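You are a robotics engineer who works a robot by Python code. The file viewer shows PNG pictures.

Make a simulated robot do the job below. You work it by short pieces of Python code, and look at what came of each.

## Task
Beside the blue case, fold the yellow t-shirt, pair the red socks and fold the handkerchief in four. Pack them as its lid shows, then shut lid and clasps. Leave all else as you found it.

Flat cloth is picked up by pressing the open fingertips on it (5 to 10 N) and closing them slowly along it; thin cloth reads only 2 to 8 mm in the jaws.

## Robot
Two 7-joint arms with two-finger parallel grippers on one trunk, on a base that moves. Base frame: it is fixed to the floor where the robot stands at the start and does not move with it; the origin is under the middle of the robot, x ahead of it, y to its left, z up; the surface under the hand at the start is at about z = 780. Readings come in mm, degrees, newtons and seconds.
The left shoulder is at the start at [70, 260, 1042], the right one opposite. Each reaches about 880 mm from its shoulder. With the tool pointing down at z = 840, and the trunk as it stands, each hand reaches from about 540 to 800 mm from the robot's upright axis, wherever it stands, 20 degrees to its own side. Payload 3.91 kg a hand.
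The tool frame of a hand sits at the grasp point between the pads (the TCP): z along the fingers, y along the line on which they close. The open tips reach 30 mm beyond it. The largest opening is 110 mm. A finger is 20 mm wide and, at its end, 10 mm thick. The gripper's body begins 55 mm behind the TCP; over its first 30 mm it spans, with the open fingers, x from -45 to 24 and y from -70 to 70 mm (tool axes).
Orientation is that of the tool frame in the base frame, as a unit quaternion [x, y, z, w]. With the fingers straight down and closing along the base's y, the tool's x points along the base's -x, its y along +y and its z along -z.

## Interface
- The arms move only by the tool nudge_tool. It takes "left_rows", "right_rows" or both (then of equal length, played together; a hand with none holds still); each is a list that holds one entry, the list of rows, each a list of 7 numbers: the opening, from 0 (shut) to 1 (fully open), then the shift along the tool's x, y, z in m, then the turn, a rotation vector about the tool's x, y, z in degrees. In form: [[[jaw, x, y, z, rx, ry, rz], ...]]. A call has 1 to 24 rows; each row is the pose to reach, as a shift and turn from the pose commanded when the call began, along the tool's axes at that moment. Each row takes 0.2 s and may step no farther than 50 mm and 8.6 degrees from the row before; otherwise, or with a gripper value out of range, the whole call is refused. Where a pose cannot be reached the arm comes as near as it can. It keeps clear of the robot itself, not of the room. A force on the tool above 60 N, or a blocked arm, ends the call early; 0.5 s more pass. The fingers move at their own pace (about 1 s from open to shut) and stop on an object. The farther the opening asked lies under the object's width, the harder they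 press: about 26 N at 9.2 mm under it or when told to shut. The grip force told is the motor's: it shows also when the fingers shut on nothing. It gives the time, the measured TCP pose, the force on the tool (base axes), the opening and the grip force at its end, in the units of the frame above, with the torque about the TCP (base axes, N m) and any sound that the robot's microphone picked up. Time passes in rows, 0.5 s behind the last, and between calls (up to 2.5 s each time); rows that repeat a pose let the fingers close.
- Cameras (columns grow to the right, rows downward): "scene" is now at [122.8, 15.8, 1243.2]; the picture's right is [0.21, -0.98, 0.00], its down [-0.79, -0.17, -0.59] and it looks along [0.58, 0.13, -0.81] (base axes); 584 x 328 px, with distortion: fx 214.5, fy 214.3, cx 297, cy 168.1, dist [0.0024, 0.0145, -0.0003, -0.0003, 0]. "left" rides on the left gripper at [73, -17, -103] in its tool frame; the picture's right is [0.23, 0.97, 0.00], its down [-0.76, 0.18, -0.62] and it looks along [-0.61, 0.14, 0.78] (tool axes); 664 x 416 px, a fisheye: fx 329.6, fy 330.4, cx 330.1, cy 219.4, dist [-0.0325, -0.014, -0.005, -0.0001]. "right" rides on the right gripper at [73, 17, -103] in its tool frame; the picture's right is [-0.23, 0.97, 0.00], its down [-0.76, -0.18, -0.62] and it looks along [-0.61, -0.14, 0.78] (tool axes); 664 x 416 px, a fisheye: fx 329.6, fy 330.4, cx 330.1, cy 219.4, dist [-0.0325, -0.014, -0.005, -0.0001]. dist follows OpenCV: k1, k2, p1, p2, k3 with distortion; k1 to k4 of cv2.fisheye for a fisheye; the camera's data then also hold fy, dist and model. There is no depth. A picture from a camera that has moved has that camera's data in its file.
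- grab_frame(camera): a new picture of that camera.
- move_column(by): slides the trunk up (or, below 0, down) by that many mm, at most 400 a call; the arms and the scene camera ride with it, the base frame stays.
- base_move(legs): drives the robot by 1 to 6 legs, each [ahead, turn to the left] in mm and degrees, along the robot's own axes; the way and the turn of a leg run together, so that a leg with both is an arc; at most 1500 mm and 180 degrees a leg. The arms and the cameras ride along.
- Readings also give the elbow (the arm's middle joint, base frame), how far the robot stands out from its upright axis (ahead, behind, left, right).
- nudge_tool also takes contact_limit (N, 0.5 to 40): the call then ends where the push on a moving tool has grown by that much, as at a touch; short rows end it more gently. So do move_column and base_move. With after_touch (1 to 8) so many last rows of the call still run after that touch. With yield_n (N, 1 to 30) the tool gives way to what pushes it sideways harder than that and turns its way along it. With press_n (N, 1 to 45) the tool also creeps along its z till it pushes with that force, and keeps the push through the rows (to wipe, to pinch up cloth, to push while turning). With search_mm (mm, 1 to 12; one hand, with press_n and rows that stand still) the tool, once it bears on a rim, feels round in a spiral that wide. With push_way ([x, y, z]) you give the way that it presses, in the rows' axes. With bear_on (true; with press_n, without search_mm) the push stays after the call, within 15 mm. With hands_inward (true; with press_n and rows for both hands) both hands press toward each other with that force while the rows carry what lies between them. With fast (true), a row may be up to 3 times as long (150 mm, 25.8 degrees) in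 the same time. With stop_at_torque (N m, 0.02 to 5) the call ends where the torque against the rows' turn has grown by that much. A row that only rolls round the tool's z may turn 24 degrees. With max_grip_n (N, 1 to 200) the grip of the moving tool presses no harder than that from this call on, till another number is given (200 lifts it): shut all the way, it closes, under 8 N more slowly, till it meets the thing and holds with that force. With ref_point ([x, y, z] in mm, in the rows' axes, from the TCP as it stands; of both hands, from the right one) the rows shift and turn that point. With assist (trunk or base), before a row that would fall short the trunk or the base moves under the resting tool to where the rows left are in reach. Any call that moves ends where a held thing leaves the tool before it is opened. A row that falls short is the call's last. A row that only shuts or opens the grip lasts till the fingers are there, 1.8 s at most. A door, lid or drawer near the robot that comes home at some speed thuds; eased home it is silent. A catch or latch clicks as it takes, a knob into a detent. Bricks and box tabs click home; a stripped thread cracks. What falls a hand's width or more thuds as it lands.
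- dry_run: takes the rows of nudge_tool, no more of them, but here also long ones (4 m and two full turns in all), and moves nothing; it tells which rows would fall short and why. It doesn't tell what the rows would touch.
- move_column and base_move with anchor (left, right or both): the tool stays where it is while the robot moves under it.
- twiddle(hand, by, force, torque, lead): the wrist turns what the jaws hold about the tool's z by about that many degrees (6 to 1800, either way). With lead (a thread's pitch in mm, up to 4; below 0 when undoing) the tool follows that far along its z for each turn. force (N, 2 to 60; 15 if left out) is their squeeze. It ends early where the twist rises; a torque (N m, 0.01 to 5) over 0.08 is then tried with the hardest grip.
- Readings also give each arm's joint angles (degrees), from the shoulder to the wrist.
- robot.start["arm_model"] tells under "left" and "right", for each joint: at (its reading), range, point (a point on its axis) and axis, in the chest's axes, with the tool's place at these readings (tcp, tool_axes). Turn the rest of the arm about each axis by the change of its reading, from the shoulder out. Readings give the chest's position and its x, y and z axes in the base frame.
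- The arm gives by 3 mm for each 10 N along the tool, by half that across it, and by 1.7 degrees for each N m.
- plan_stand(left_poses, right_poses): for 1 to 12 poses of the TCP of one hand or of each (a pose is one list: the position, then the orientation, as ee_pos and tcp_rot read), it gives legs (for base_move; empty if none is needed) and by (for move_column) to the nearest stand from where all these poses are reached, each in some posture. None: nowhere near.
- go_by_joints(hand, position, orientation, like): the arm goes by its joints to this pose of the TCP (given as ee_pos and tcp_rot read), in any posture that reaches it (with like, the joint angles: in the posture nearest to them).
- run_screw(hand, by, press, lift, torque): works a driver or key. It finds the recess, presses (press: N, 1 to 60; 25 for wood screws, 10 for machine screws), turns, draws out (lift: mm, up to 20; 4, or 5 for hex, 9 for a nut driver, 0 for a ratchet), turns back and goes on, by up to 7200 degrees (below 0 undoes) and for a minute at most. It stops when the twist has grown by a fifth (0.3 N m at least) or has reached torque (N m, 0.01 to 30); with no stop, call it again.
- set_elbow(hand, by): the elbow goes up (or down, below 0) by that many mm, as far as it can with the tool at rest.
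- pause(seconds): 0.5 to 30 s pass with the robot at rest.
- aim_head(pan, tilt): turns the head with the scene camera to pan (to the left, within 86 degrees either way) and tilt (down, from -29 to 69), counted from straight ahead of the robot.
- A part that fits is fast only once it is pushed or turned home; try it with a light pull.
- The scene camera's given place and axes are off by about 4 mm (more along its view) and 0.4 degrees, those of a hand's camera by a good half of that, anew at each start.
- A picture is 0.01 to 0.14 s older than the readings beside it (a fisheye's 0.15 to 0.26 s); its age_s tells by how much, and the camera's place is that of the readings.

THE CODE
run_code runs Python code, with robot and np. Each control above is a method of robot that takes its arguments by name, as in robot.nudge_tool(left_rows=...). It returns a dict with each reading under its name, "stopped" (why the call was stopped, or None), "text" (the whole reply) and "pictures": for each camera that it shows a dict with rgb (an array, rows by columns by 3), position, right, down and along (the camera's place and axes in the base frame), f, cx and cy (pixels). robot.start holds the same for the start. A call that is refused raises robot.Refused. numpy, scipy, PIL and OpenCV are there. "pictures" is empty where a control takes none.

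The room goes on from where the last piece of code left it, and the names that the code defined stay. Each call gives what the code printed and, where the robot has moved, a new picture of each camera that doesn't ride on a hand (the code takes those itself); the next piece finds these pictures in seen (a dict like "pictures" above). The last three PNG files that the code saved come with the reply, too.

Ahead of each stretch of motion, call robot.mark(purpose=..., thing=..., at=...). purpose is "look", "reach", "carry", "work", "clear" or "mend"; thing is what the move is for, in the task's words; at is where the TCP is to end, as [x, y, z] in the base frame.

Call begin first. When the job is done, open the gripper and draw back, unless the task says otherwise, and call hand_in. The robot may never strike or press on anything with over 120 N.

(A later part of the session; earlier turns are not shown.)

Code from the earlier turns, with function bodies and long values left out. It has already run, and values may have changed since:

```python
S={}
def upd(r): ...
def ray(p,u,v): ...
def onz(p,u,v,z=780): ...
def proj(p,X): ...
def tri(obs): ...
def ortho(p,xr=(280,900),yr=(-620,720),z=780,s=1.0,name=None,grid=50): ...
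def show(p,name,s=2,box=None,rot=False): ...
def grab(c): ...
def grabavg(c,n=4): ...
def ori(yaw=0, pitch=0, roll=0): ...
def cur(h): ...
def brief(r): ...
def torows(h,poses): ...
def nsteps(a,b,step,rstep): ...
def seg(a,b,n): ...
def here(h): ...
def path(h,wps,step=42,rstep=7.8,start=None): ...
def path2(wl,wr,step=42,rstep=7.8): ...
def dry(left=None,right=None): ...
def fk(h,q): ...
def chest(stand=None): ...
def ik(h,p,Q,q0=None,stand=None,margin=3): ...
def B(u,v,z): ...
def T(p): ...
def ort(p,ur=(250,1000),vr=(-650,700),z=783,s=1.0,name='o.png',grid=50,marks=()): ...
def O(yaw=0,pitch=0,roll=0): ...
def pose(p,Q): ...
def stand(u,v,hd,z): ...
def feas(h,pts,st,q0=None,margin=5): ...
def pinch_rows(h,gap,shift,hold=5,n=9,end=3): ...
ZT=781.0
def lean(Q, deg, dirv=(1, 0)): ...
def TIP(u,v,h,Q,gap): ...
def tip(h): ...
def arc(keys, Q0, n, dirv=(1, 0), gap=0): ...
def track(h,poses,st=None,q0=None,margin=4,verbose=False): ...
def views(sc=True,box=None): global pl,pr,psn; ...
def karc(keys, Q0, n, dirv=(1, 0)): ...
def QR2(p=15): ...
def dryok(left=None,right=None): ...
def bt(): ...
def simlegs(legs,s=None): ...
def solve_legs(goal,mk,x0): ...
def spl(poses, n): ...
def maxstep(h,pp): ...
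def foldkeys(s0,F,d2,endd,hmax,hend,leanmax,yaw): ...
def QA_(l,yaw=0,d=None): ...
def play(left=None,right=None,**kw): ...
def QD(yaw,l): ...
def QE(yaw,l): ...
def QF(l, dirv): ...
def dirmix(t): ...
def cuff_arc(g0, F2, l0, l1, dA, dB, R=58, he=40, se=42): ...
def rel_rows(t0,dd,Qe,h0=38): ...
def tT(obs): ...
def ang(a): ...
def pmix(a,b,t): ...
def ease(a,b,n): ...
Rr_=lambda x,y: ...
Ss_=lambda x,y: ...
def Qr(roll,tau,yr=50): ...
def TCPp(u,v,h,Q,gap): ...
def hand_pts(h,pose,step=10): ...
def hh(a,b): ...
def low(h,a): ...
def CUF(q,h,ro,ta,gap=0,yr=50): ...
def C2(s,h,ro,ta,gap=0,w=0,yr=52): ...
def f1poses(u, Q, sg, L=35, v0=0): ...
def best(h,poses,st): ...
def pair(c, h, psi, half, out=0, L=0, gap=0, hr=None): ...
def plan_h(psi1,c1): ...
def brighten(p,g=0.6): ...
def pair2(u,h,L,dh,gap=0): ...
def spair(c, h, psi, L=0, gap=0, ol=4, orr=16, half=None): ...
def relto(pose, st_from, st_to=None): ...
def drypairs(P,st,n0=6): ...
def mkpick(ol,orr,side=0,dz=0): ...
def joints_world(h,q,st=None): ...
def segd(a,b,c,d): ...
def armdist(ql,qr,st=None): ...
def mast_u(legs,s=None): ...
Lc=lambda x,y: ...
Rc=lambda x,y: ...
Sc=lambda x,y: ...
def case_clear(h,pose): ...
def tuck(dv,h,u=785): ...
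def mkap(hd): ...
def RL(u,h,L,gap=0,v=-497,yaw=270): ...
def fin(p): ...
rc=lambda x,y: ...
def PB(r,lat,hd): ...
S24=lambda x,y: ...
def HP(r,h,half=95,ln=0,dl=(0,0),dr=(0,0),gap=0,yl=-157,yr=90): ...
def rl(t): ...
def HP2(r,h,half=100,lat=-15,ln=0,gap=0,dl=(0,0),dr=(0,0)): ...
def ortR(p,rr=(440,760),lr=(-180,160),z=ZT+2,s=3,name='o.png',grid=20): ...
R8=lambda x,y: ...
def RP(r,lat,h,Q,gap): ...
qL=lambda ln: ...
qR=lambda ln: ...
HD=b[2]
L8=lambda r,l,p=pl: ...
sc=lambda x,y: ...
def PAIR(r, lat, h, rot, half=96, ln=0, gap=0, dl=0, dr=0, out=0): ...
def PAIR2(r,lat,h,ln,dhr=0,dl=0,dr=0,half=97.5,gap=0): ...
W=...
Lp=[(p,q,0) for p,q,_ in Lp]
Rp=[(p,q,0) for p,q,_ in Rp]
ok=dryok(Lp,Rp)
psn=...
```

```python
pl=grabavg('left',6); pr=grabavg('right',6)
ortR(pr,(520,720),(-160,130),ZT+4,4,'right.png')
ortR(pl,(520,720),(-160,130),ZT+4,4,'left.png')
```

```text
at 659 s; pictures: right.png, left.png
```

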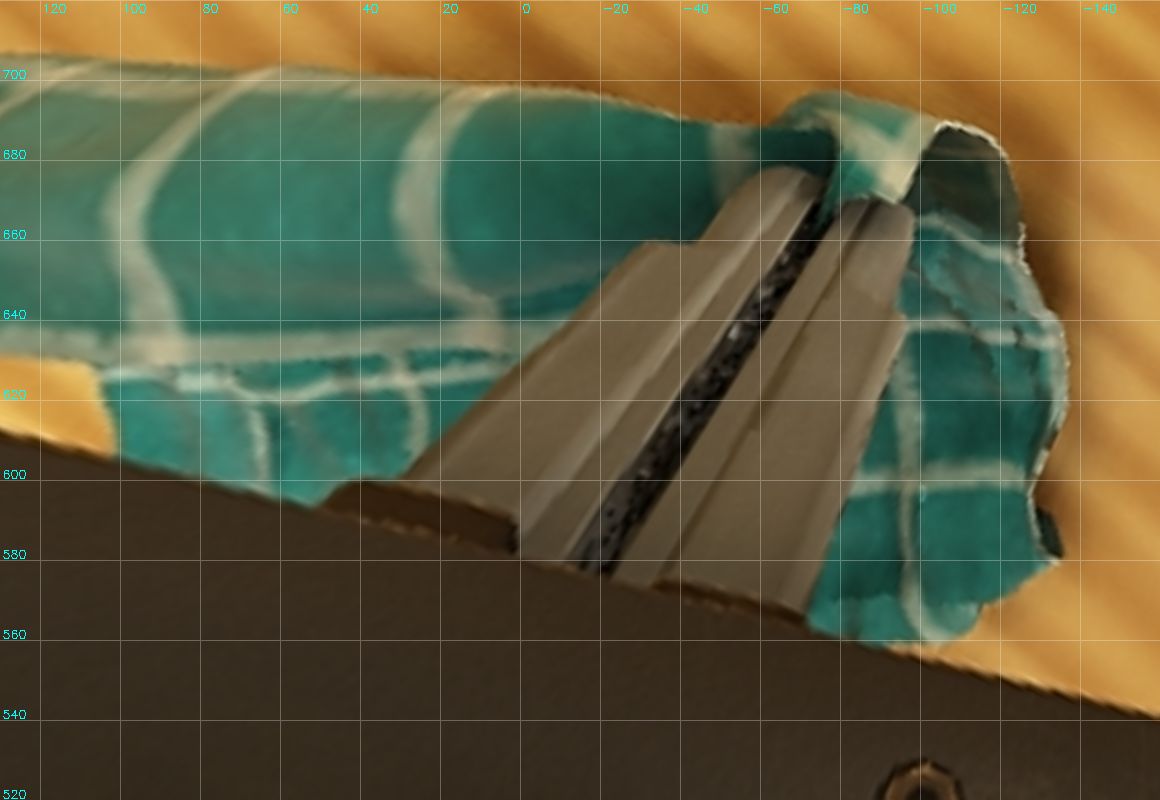

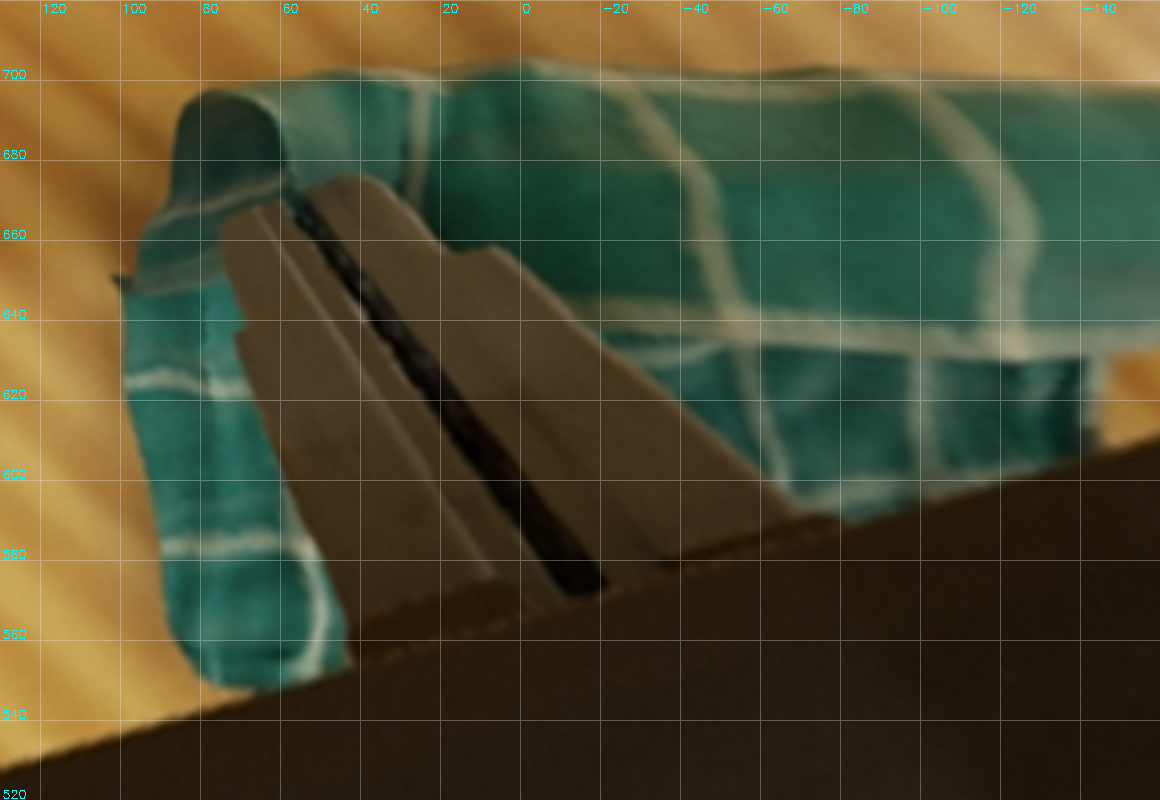

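```python
W=[PAIR2(660,-12,96,12,-6,-4,2),PAIR2(622,-15,73,13,-4,-10,5),PAIR2(590,-18,45,13,-2,-14,8),PAIR2(575,-19,24,12,0,-15,9)]
Lp=spl([here('left')]+[w[0] for w in W],13); Rp=spl([here('right')]+[w[1] for w in W],13)
Lp=[(p,q,0) for p,q,_ in Lp]; Rp=[(p,q,0) for p,q,_ in Rp]
ok=dryok(Lp,Rp); print(ok)
if ok[0]:
    robot.mark(purpose='work',thing='handkerchief',at=[round(float(x)) for x in Rp[-1][0]])
    r=play(Lp,Rp); print(rl(tip('left')),rl(tip('right'))); views(box=(245,120,355,190))
```

```text
(True, '')
t=662.7 stopped=None
 left p=[480.6, 217.4, 834.3] q=[0.814, 0.571, 0.108, 0.002] F=[0.1, -0.1, -0.2] gap=1.6 grip=15.6 J=[104.1, 9.1, -121.9, 97.4, -55.2, -1.6, 18.4]
 right p=[646.8, 107.1, 833.6] q=[0.96, 0.256, 0.073, -0.084] F=[-0.4, -0.3, 0.1] gap=1.9 grip=25.6 J=[103.3, 13.0, -122.2, 94.0, -54.9, -0.7, 10.0]
  >left joints allow a turn about the tool's z of: [200.0, -160.0]
  >right joints allow a turn about the tool's z of: [170.0, -190.0]
[559.4  78.6  24. ] [ 585.  -115.8   23.3]
at 663 s; pictures: scene, left.png, right.png, scene.png
```

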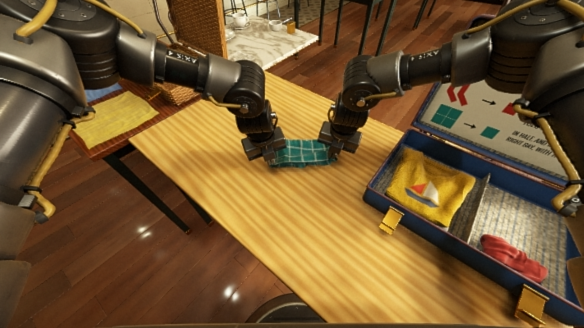

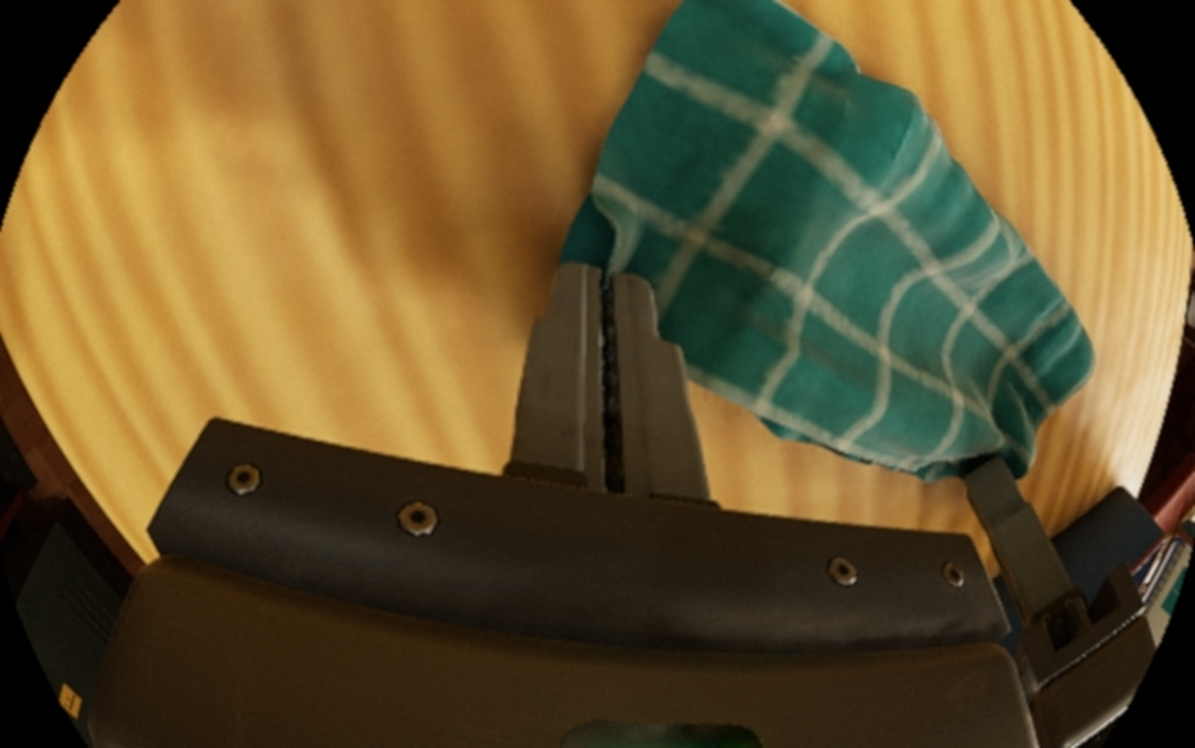

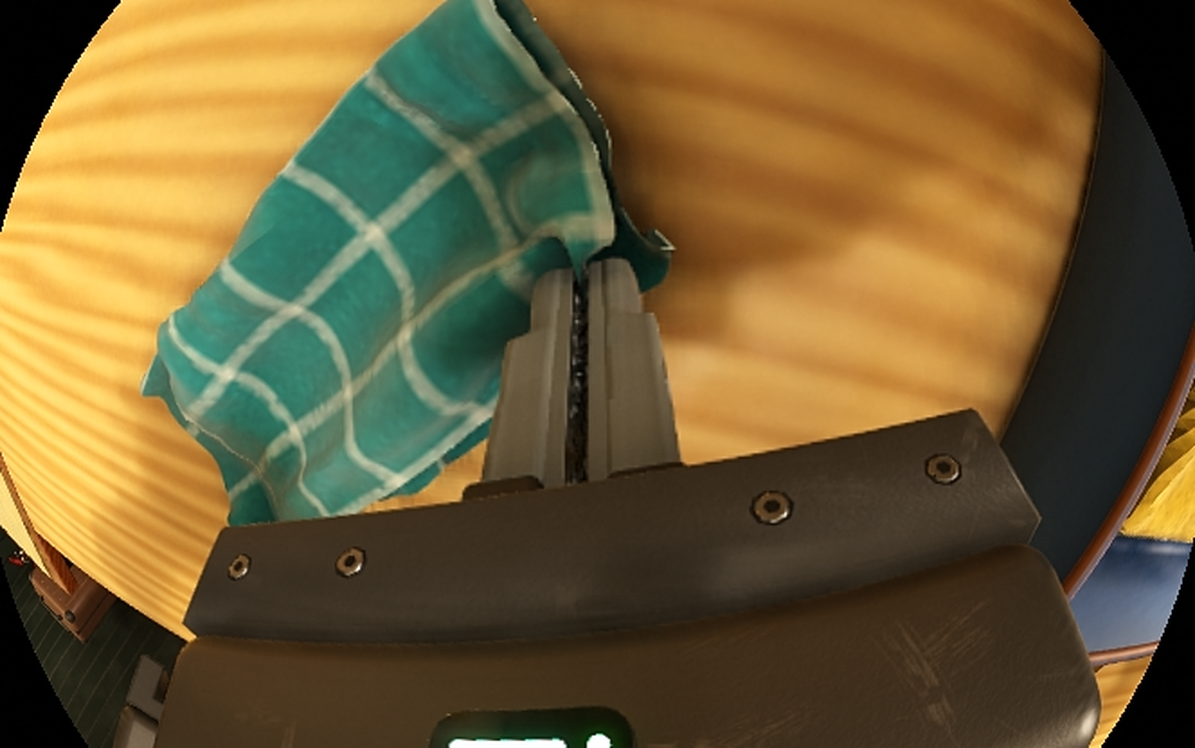

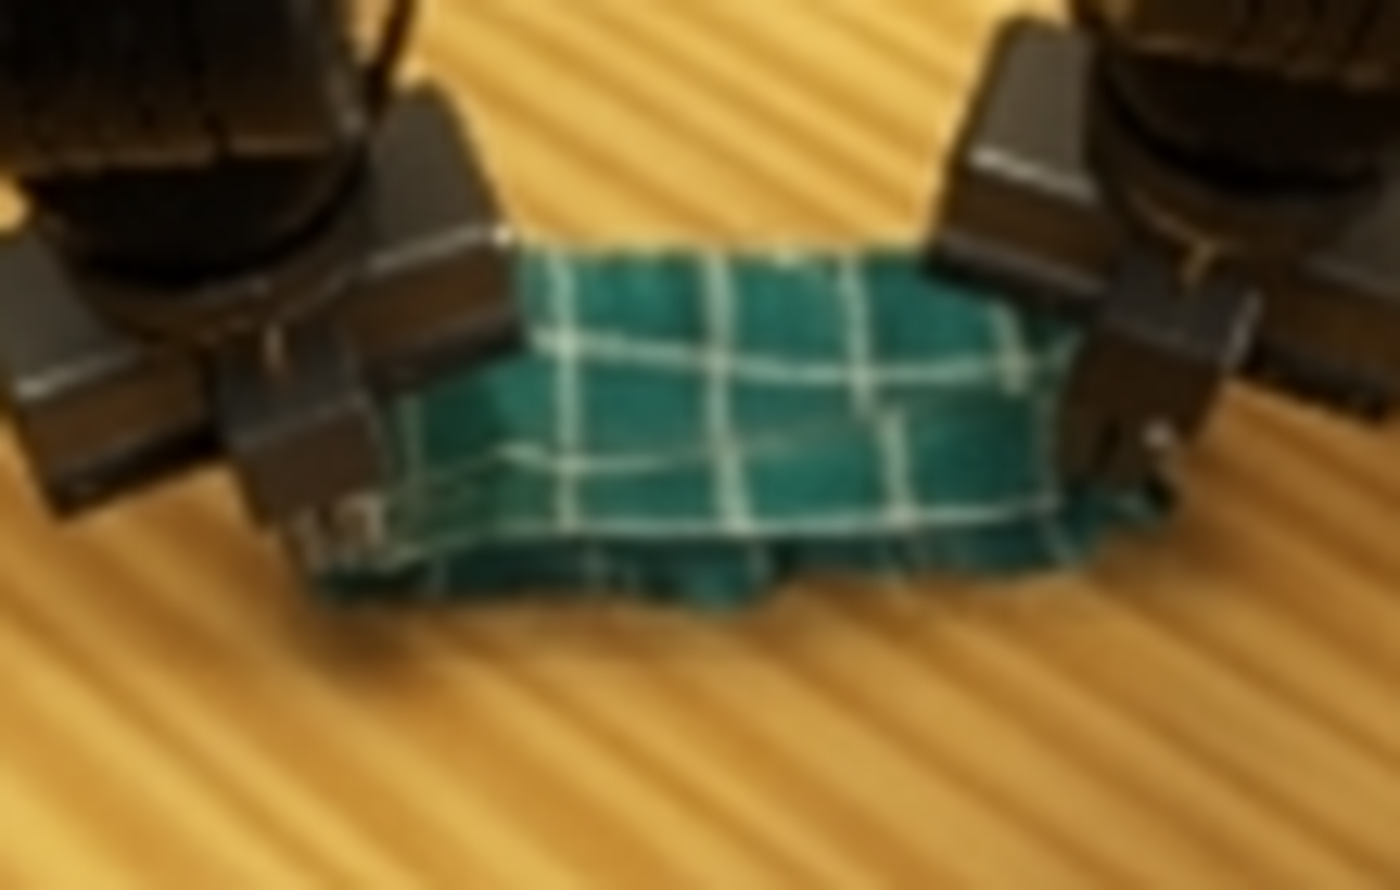

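```python
L8=lambda x,y:(pl,x/1.8-.3,y/1.8-.3); R8=lambda x,y:(pr,x/1.8-.3,y/1.8-.3)
sc=lambda x,y:(psn,245+x/12.727-.5,120+y/12.727-.5)
for nm,o in [('hem2',[L8(762,410),sc(570,527)]),('hem3',[L8(840,447),sc(738,527),R8(392,485)]),('hem4',[L8(935,462),sc(903,517),R8(470,413)]),
             ('g2',[L8(873,208),R8(295,310),sc(717,362)]),('g3',[L8(927,272),R8(372,235),sc(860,375)]),('g1',[L8(873,208),R8(228,372),sc(565,345)]),('g4',[L8(965,312),R8(372,235),sc(860,375)])]:
    X,e=tT(o); print(nm,rl(X),e)
for c in [(330,603),(435,597),(595,600),(720,610),(765,585),(890,580),(1065,568),(1160,520)]: print('low',rl(T(onz(*sc(*c),ZT+4))))
```

```text
hem2 [558.6  22.4  32.7] [array([-0.4, -0. ]), array([ 0., -0.])]
hem3 [562.3 -19.8  26.9] [array([ 1.8, -2.6]), array([0.1, 0.3]), array([0.2, 2.5])]
hem4 [573.3 -64.5  25.8] [array([-6.9, -0.7]), array([ 0.9, -1.4]), array([-0.7,  0.9])]
g2 [636.2  -6.3  -3.6] [array([15.2,  7.1]), array([-2.4, -5.2]), array([-2.6,  2.6])]
g3 [637.5 -49.5 -10. ] [array([11.9,  2.4]), array([-1.5, -2.3]), array([-1.6,  2.6])]
g1 [629.4  24.2  20. ] [array([ 2.7, -4.5]), array([-0.9,  3.1]), array([0.5, 0.7])]
g4 [633.2 -56.    3.9] [array([ 3.1, -3.2]), array([-1.7,  3.9]), array([0.5, 0.8])]
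low [556.9  84.8 785. ]
low [558.9  58.  785. ]
low [558.   16.9 785. ]
low [554.8 -15.2 785. ]
low [563.  -26.9 785. ]
low [564.7 -59.2 785. ]
low [ 568.8 -104.7  785. ]
low [ 585.  -131.1  785. ]
at 663 s; pictures: none, as the robot has not moved
```

```python
qL=lambda ln:lean(lean(O(HD-158.5,0),3,ang(HD+90)),ln,ang(HD+180)); qR=lambda ln:lean(lean(O(HD+160.5,0),3,ang(HD-90)),ln,ang(HD+180))
dl=np.array([-np.sin(np.radians(28)),np.cos(np.radians(28))]); dr=np.array([-np.sin(np.radians(30)),-np.cos(np.radians(30))])
l0=np.array([553,76.]); r0=np.array([576,-118.])
Lp=[RP(556,77,18,qL(10),0),RP(*l0,13,qL(8),0)]; Rp=[RP(580,-117,18,qR(10),0),RP(*r0,13,qR(8),0)]
for s,g,ln,h in [(0,9,7,12),(2,13,6,11),(7,17,5,11),(14,21,4,11),(23,25,3,11),(33,25,2,11),(43,25,2,13),(50,25,2,22)]:
    Lp.append(RP(*(l0+dl*s),h,qL(ln),g)); Rp.append(RP(*(r0+dr*s),h,qR(ln),g))
Le=RP(505,205,140,qL(0),40); Re=RP(590,-90,115,O(HD+176,0),80)
Lp+=spl([Lp[-1],pmix(Lp[-1],Le,0.35),Le],8); Rp+=spl([Rp[-1],RP(555,-150,70,qR(0),45),Re],8)
print(min(min(case_clear('right',x)) for x in Rp))
ok=dryok(Lp,Rp); print(ok)
if ok[0]:
    robot.mark(purpose='clear',thing='handkerchief',at=[round(float(x)) for x in Rp[-1][0]])
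    r=play(Lp,Rp); views(box=(245,120,355,190))
    pr=grabavg('right',6); pl=grabavg('left',6); ortR(pr,(510,710),(-170,130),ZT+5,4,'right.png'); ortR(pl,(510,710),(-170,130),ZT+5,4,'left.png'); show(psn,'scene.png',12.7,box=(245,120,355,190))
```

```text
15
(True, '')
t=667.4 stopped=None
 left p=[352.9, 263.8, 950.7] q=[0.816, 0.577, 0.007, 0.026] F=[0.1, -0.5, -0.3] gap=39.8 grip=0.1 J=[120.3, 28.0, -121.4, 109.6, -62.8, 20.1, 10.8]
 right p=[633.1, 134.0, 926.0] q=[0.925, 0.38, 0.001, 0.002] F=[0.1, -0.6, -0.1] gap=79.6 grip=0.0 J=[112.9, 3.0, -123.9, 77.9, -62.7, 28.9, -10.7]
  >left joints allow a turn about the tool's z of: [190.0, -160.0]
  >right joints allow a turn about the tool's z of: [190.0, -170.0]
at 667 s; pictures: scene, right.png, left.png, scene.png
```

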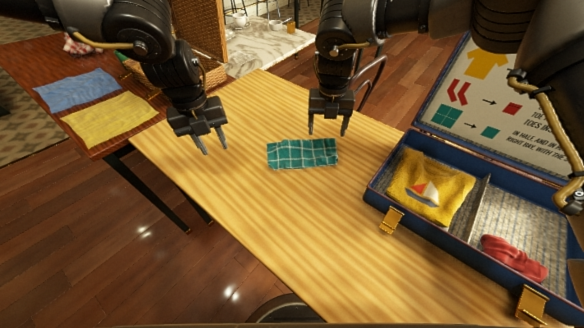

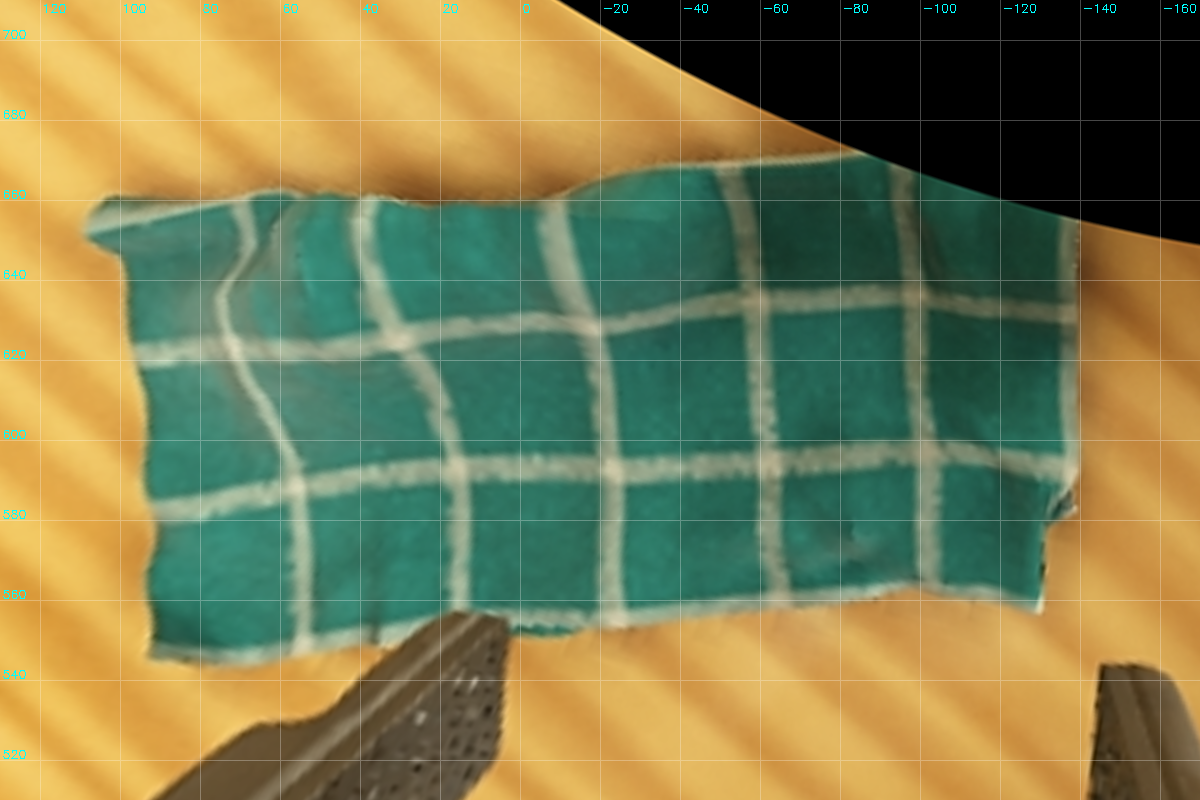

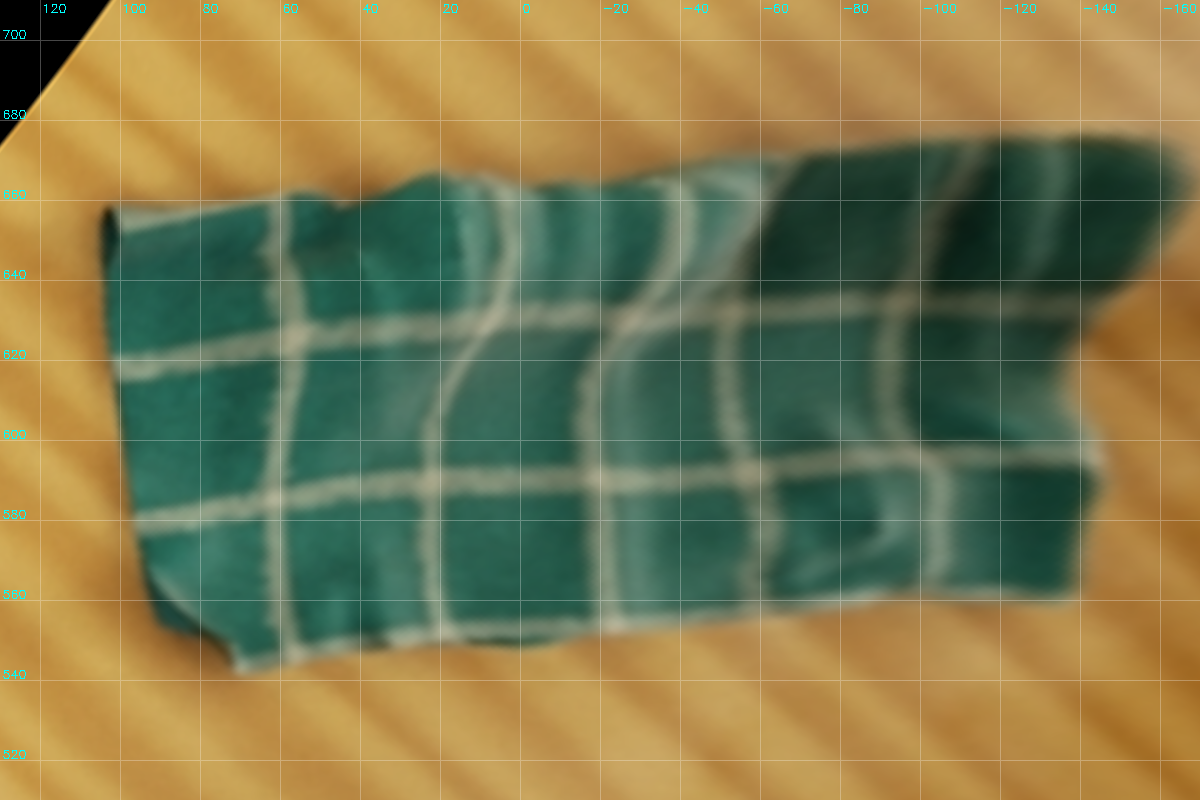

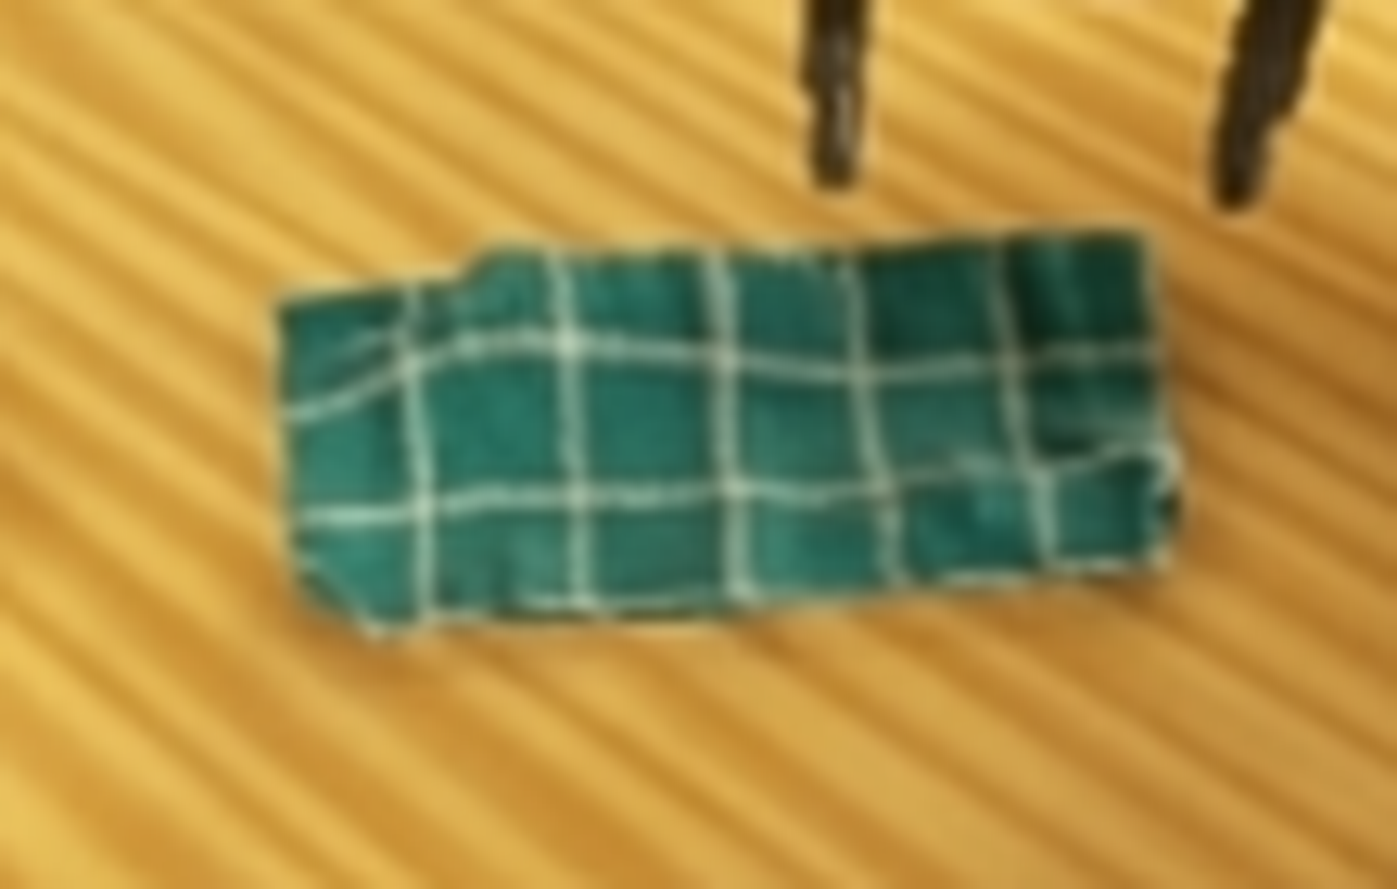

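```python
Qm=O(HD+183.5,0)
rG=RP(611,-21,12,Qm,96)
Rp=spl([here('right'),RP(607,-30,58,O(HD+182,0),94),rG],9)
print(min(round(hh(here('left'),y)) for y in Rp))
ok=dryok(None,Rp); print(ok)
if ok[0]:
    robot.mark(purpose='reach',thing='handkerchief',at=[round(float(x)) for x in rG[0]])
    r=play(None,Rp,quiet=True); print(rl(tip('right')),S['right_finger_gap']); views(box=(245,120,355,190))
```

```text
122
(True, '')
[609.9 -21.2  11.9] 94.2
at 670 s; pictures: scene, left.png, right.png, scene.png
```

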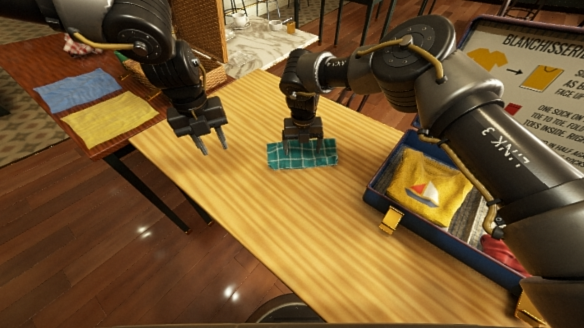

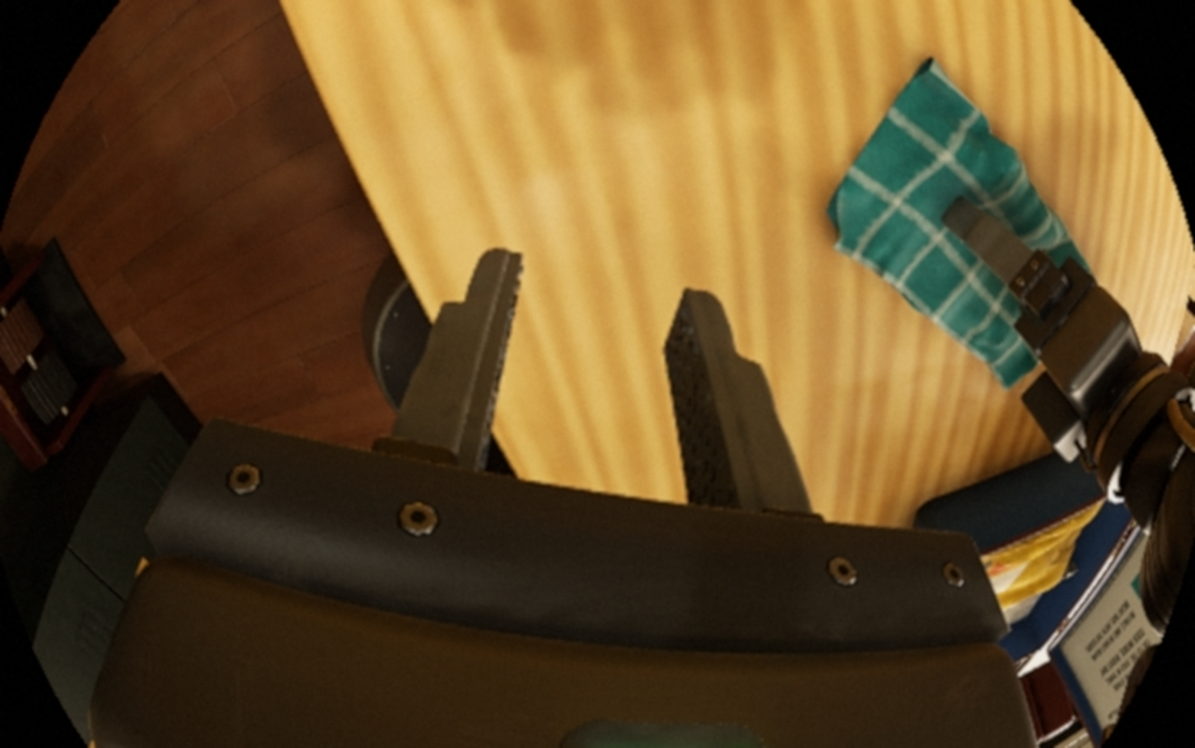

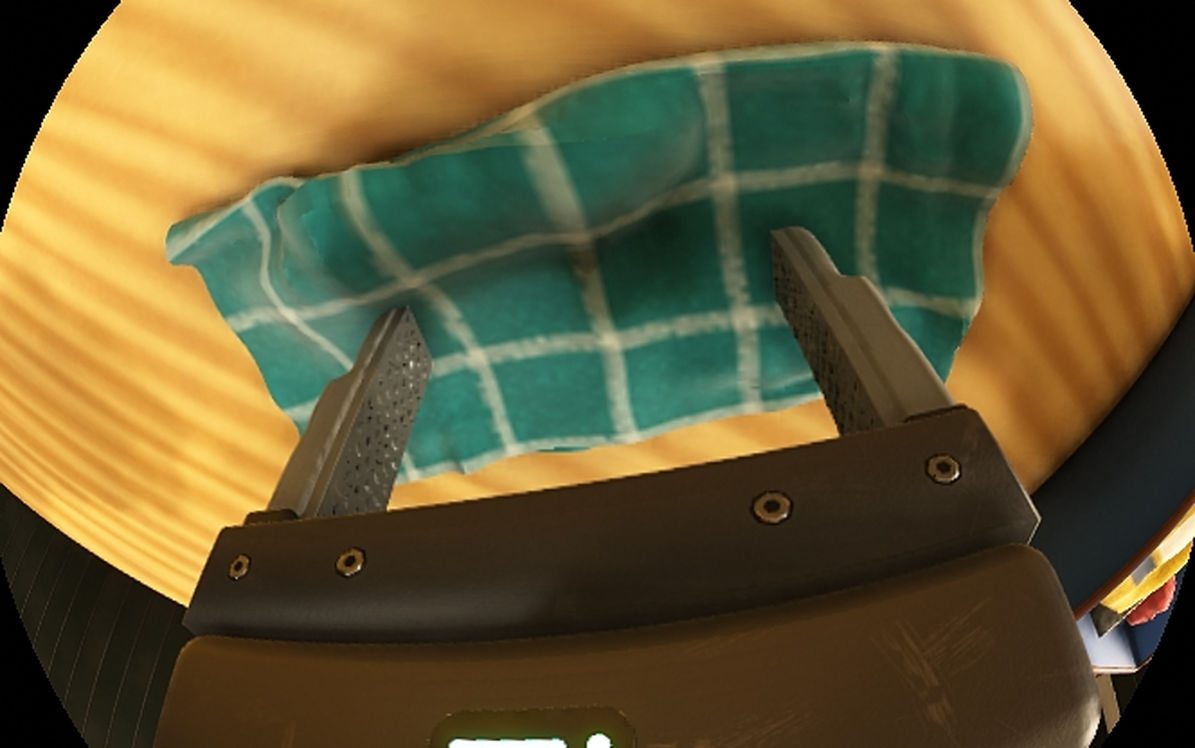

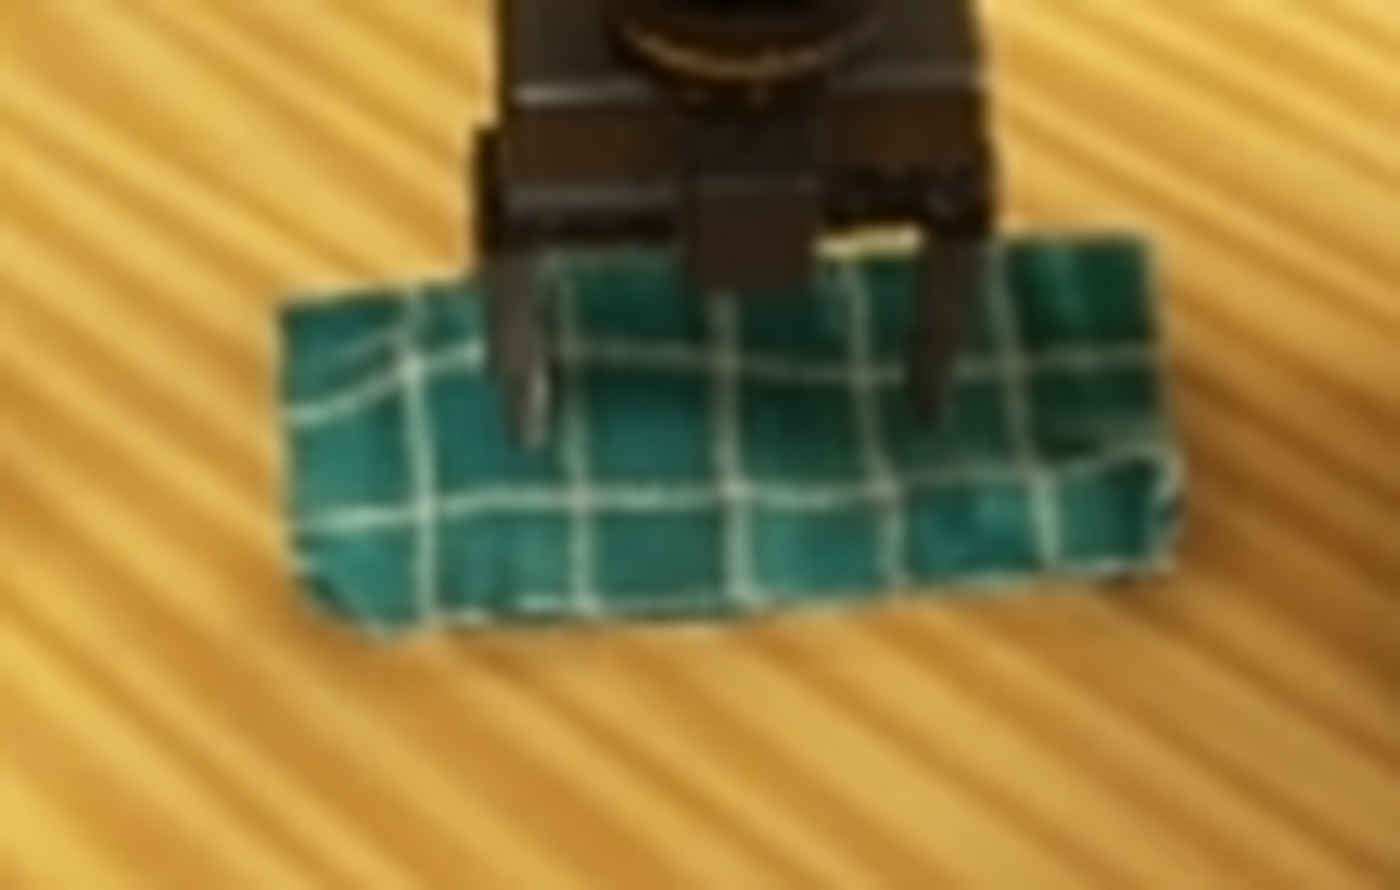

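```python
robot.mark(purpose='work',thing='handkerchief',at=[round(float(x)) for x in cur('right')[0]])
p,Q=cur('right')
rows=[(p,Q,96/110)]*7+[(p,Q,g/110) for g in (90,84,78,72,66,60,54,48,42)]
r=play(None,rows,press_n=8); print(rl(tip('right'))); views(box=(245,120,355,190))
```

```text
t=675.2 stopped=None
 left p=[351.7, 263.6, 951.4] q=[0.816, 0.577, 0.008, 0.025] F=[-0.1, -0.3, -0.5] gap=39.8 grip=0.0 J=[120.2, 28.0, -121.5, 109.6, -62.7, 20.0, 10.8]
 right p=[594.6, 194.6, 811.5] q=[0.896, 0.445, 0.001, 0.0] F=[-0.6, -0.4, 8.4] gap=39.8 grip=0.4 J=[97.2, -10.0, -127.8, 55.9, -59.7, 26.9, -22.8]
  >right joints allow a turn about the tool's z of: [210.0, -160.0]
[610.6 -20.8   0.5]
at 675 s; pictures: scene, left.png, right.png, scene.png
```

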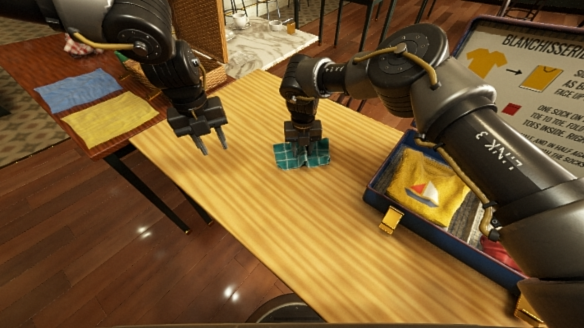

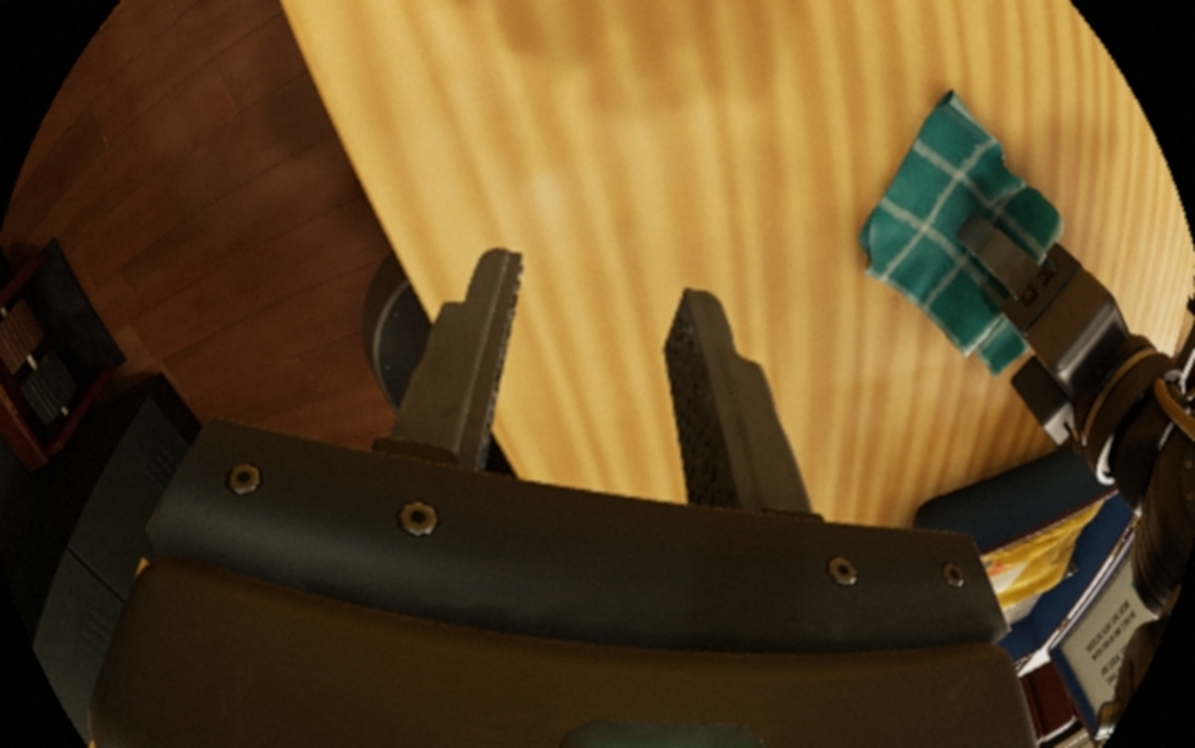

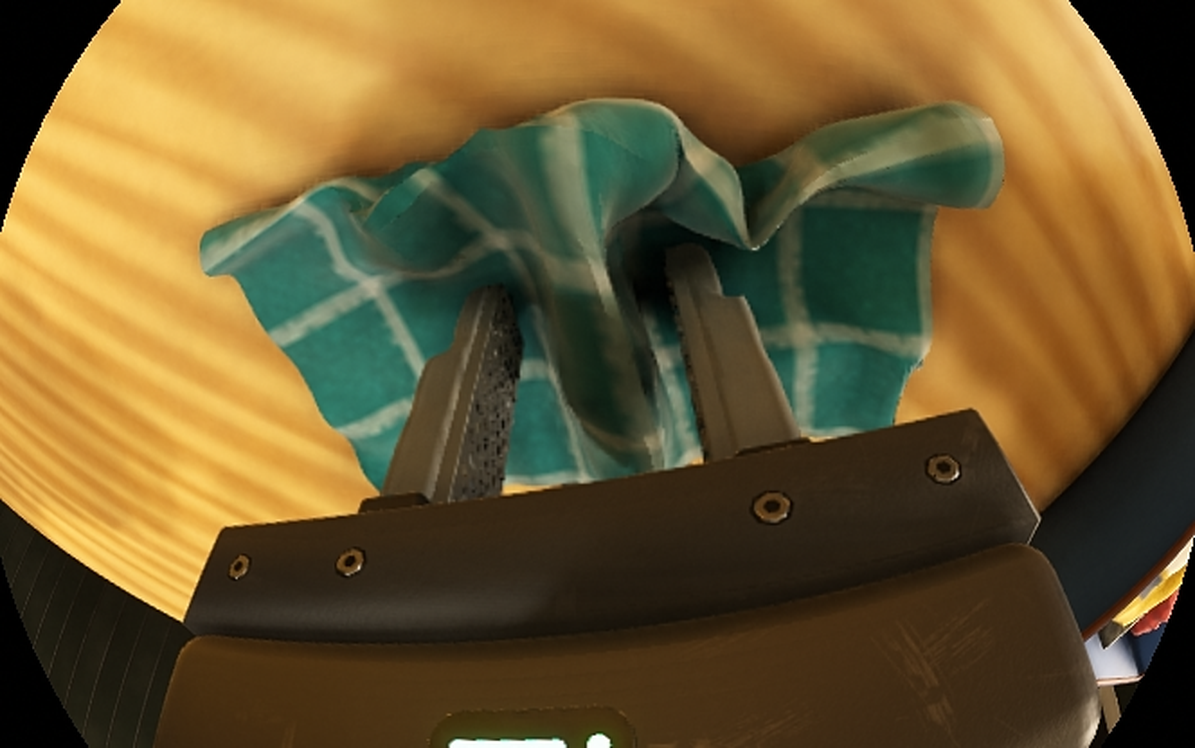

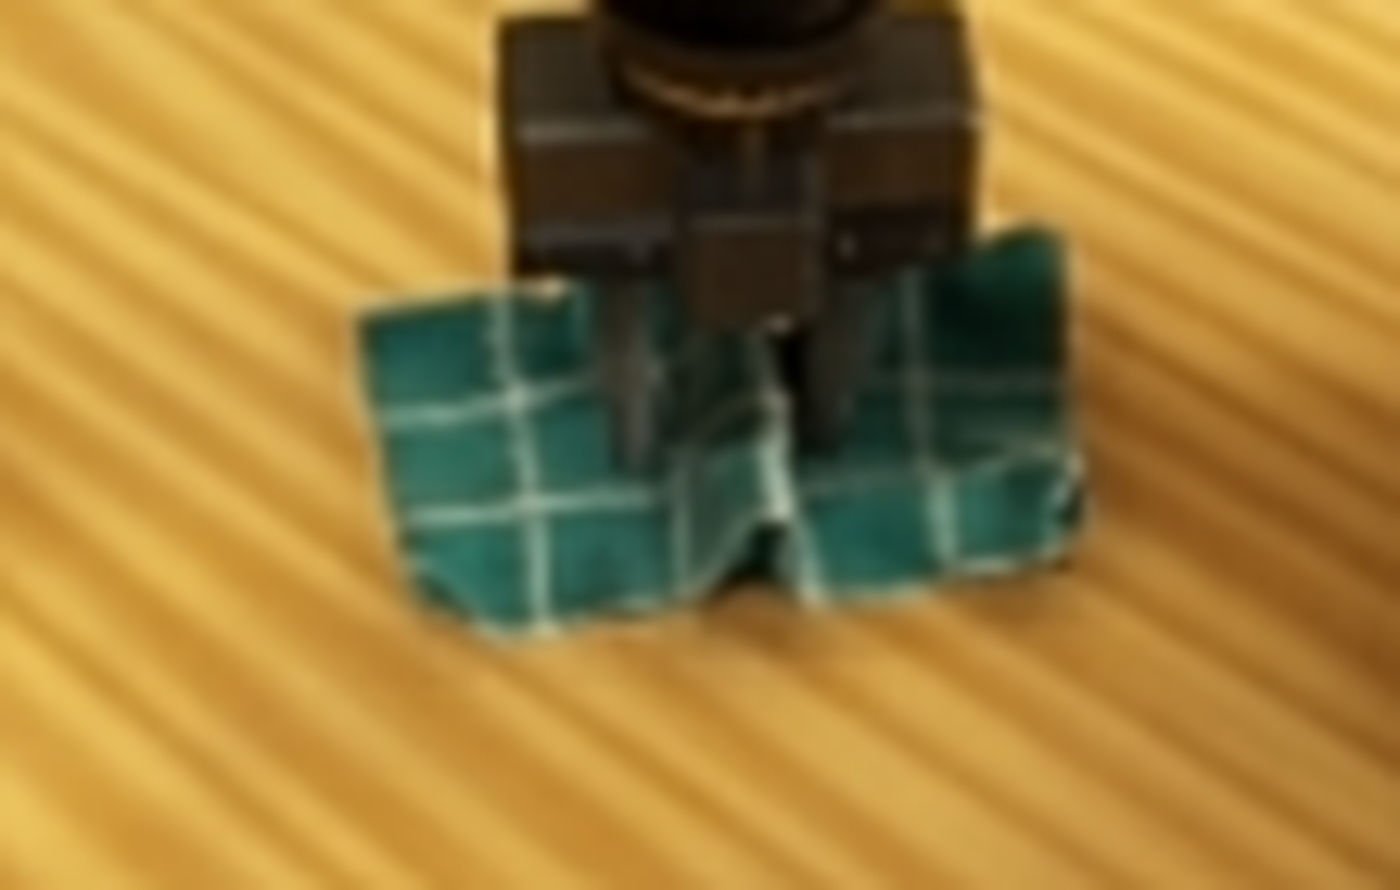

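```python
p,Q=cur('right')
rows=[(p,Q,g/110) for g in (36,31,26,21,16,11,6,0,0,0,0)]
r=play(None,rows,press_n=8); print(rl(tip('right'))); views(box=(245,120,355,190))
```

```text
t=677.7 stopped=None
 left p=[352.3, 263.9, 951.1] q=[0.816, 0.577, 0.007, 0.026] F=[0.1, -0.1, -0.3] gap=39.8 grip=0.0 J=[120.2, 28.0, -121.5, 109.6, -62.7, 20.0, 10.8]
 right p=[594.7, 194.7, 811.6] q=[0.896, 0.443, -0.001, 0.0] F=[0.5, 0.0, 6.6] gap=8.7 grip=22.6 J=[97.2, -10.1, -127.7, 55.7, -59.9, 27.2, -22.8]
  >right joints allow a turn about the tool's z of: [210.0, -160.0]
[610.7 -20.8   0.6]
at 678 s; pictures: scene, left.png, right.png, scene.png
```

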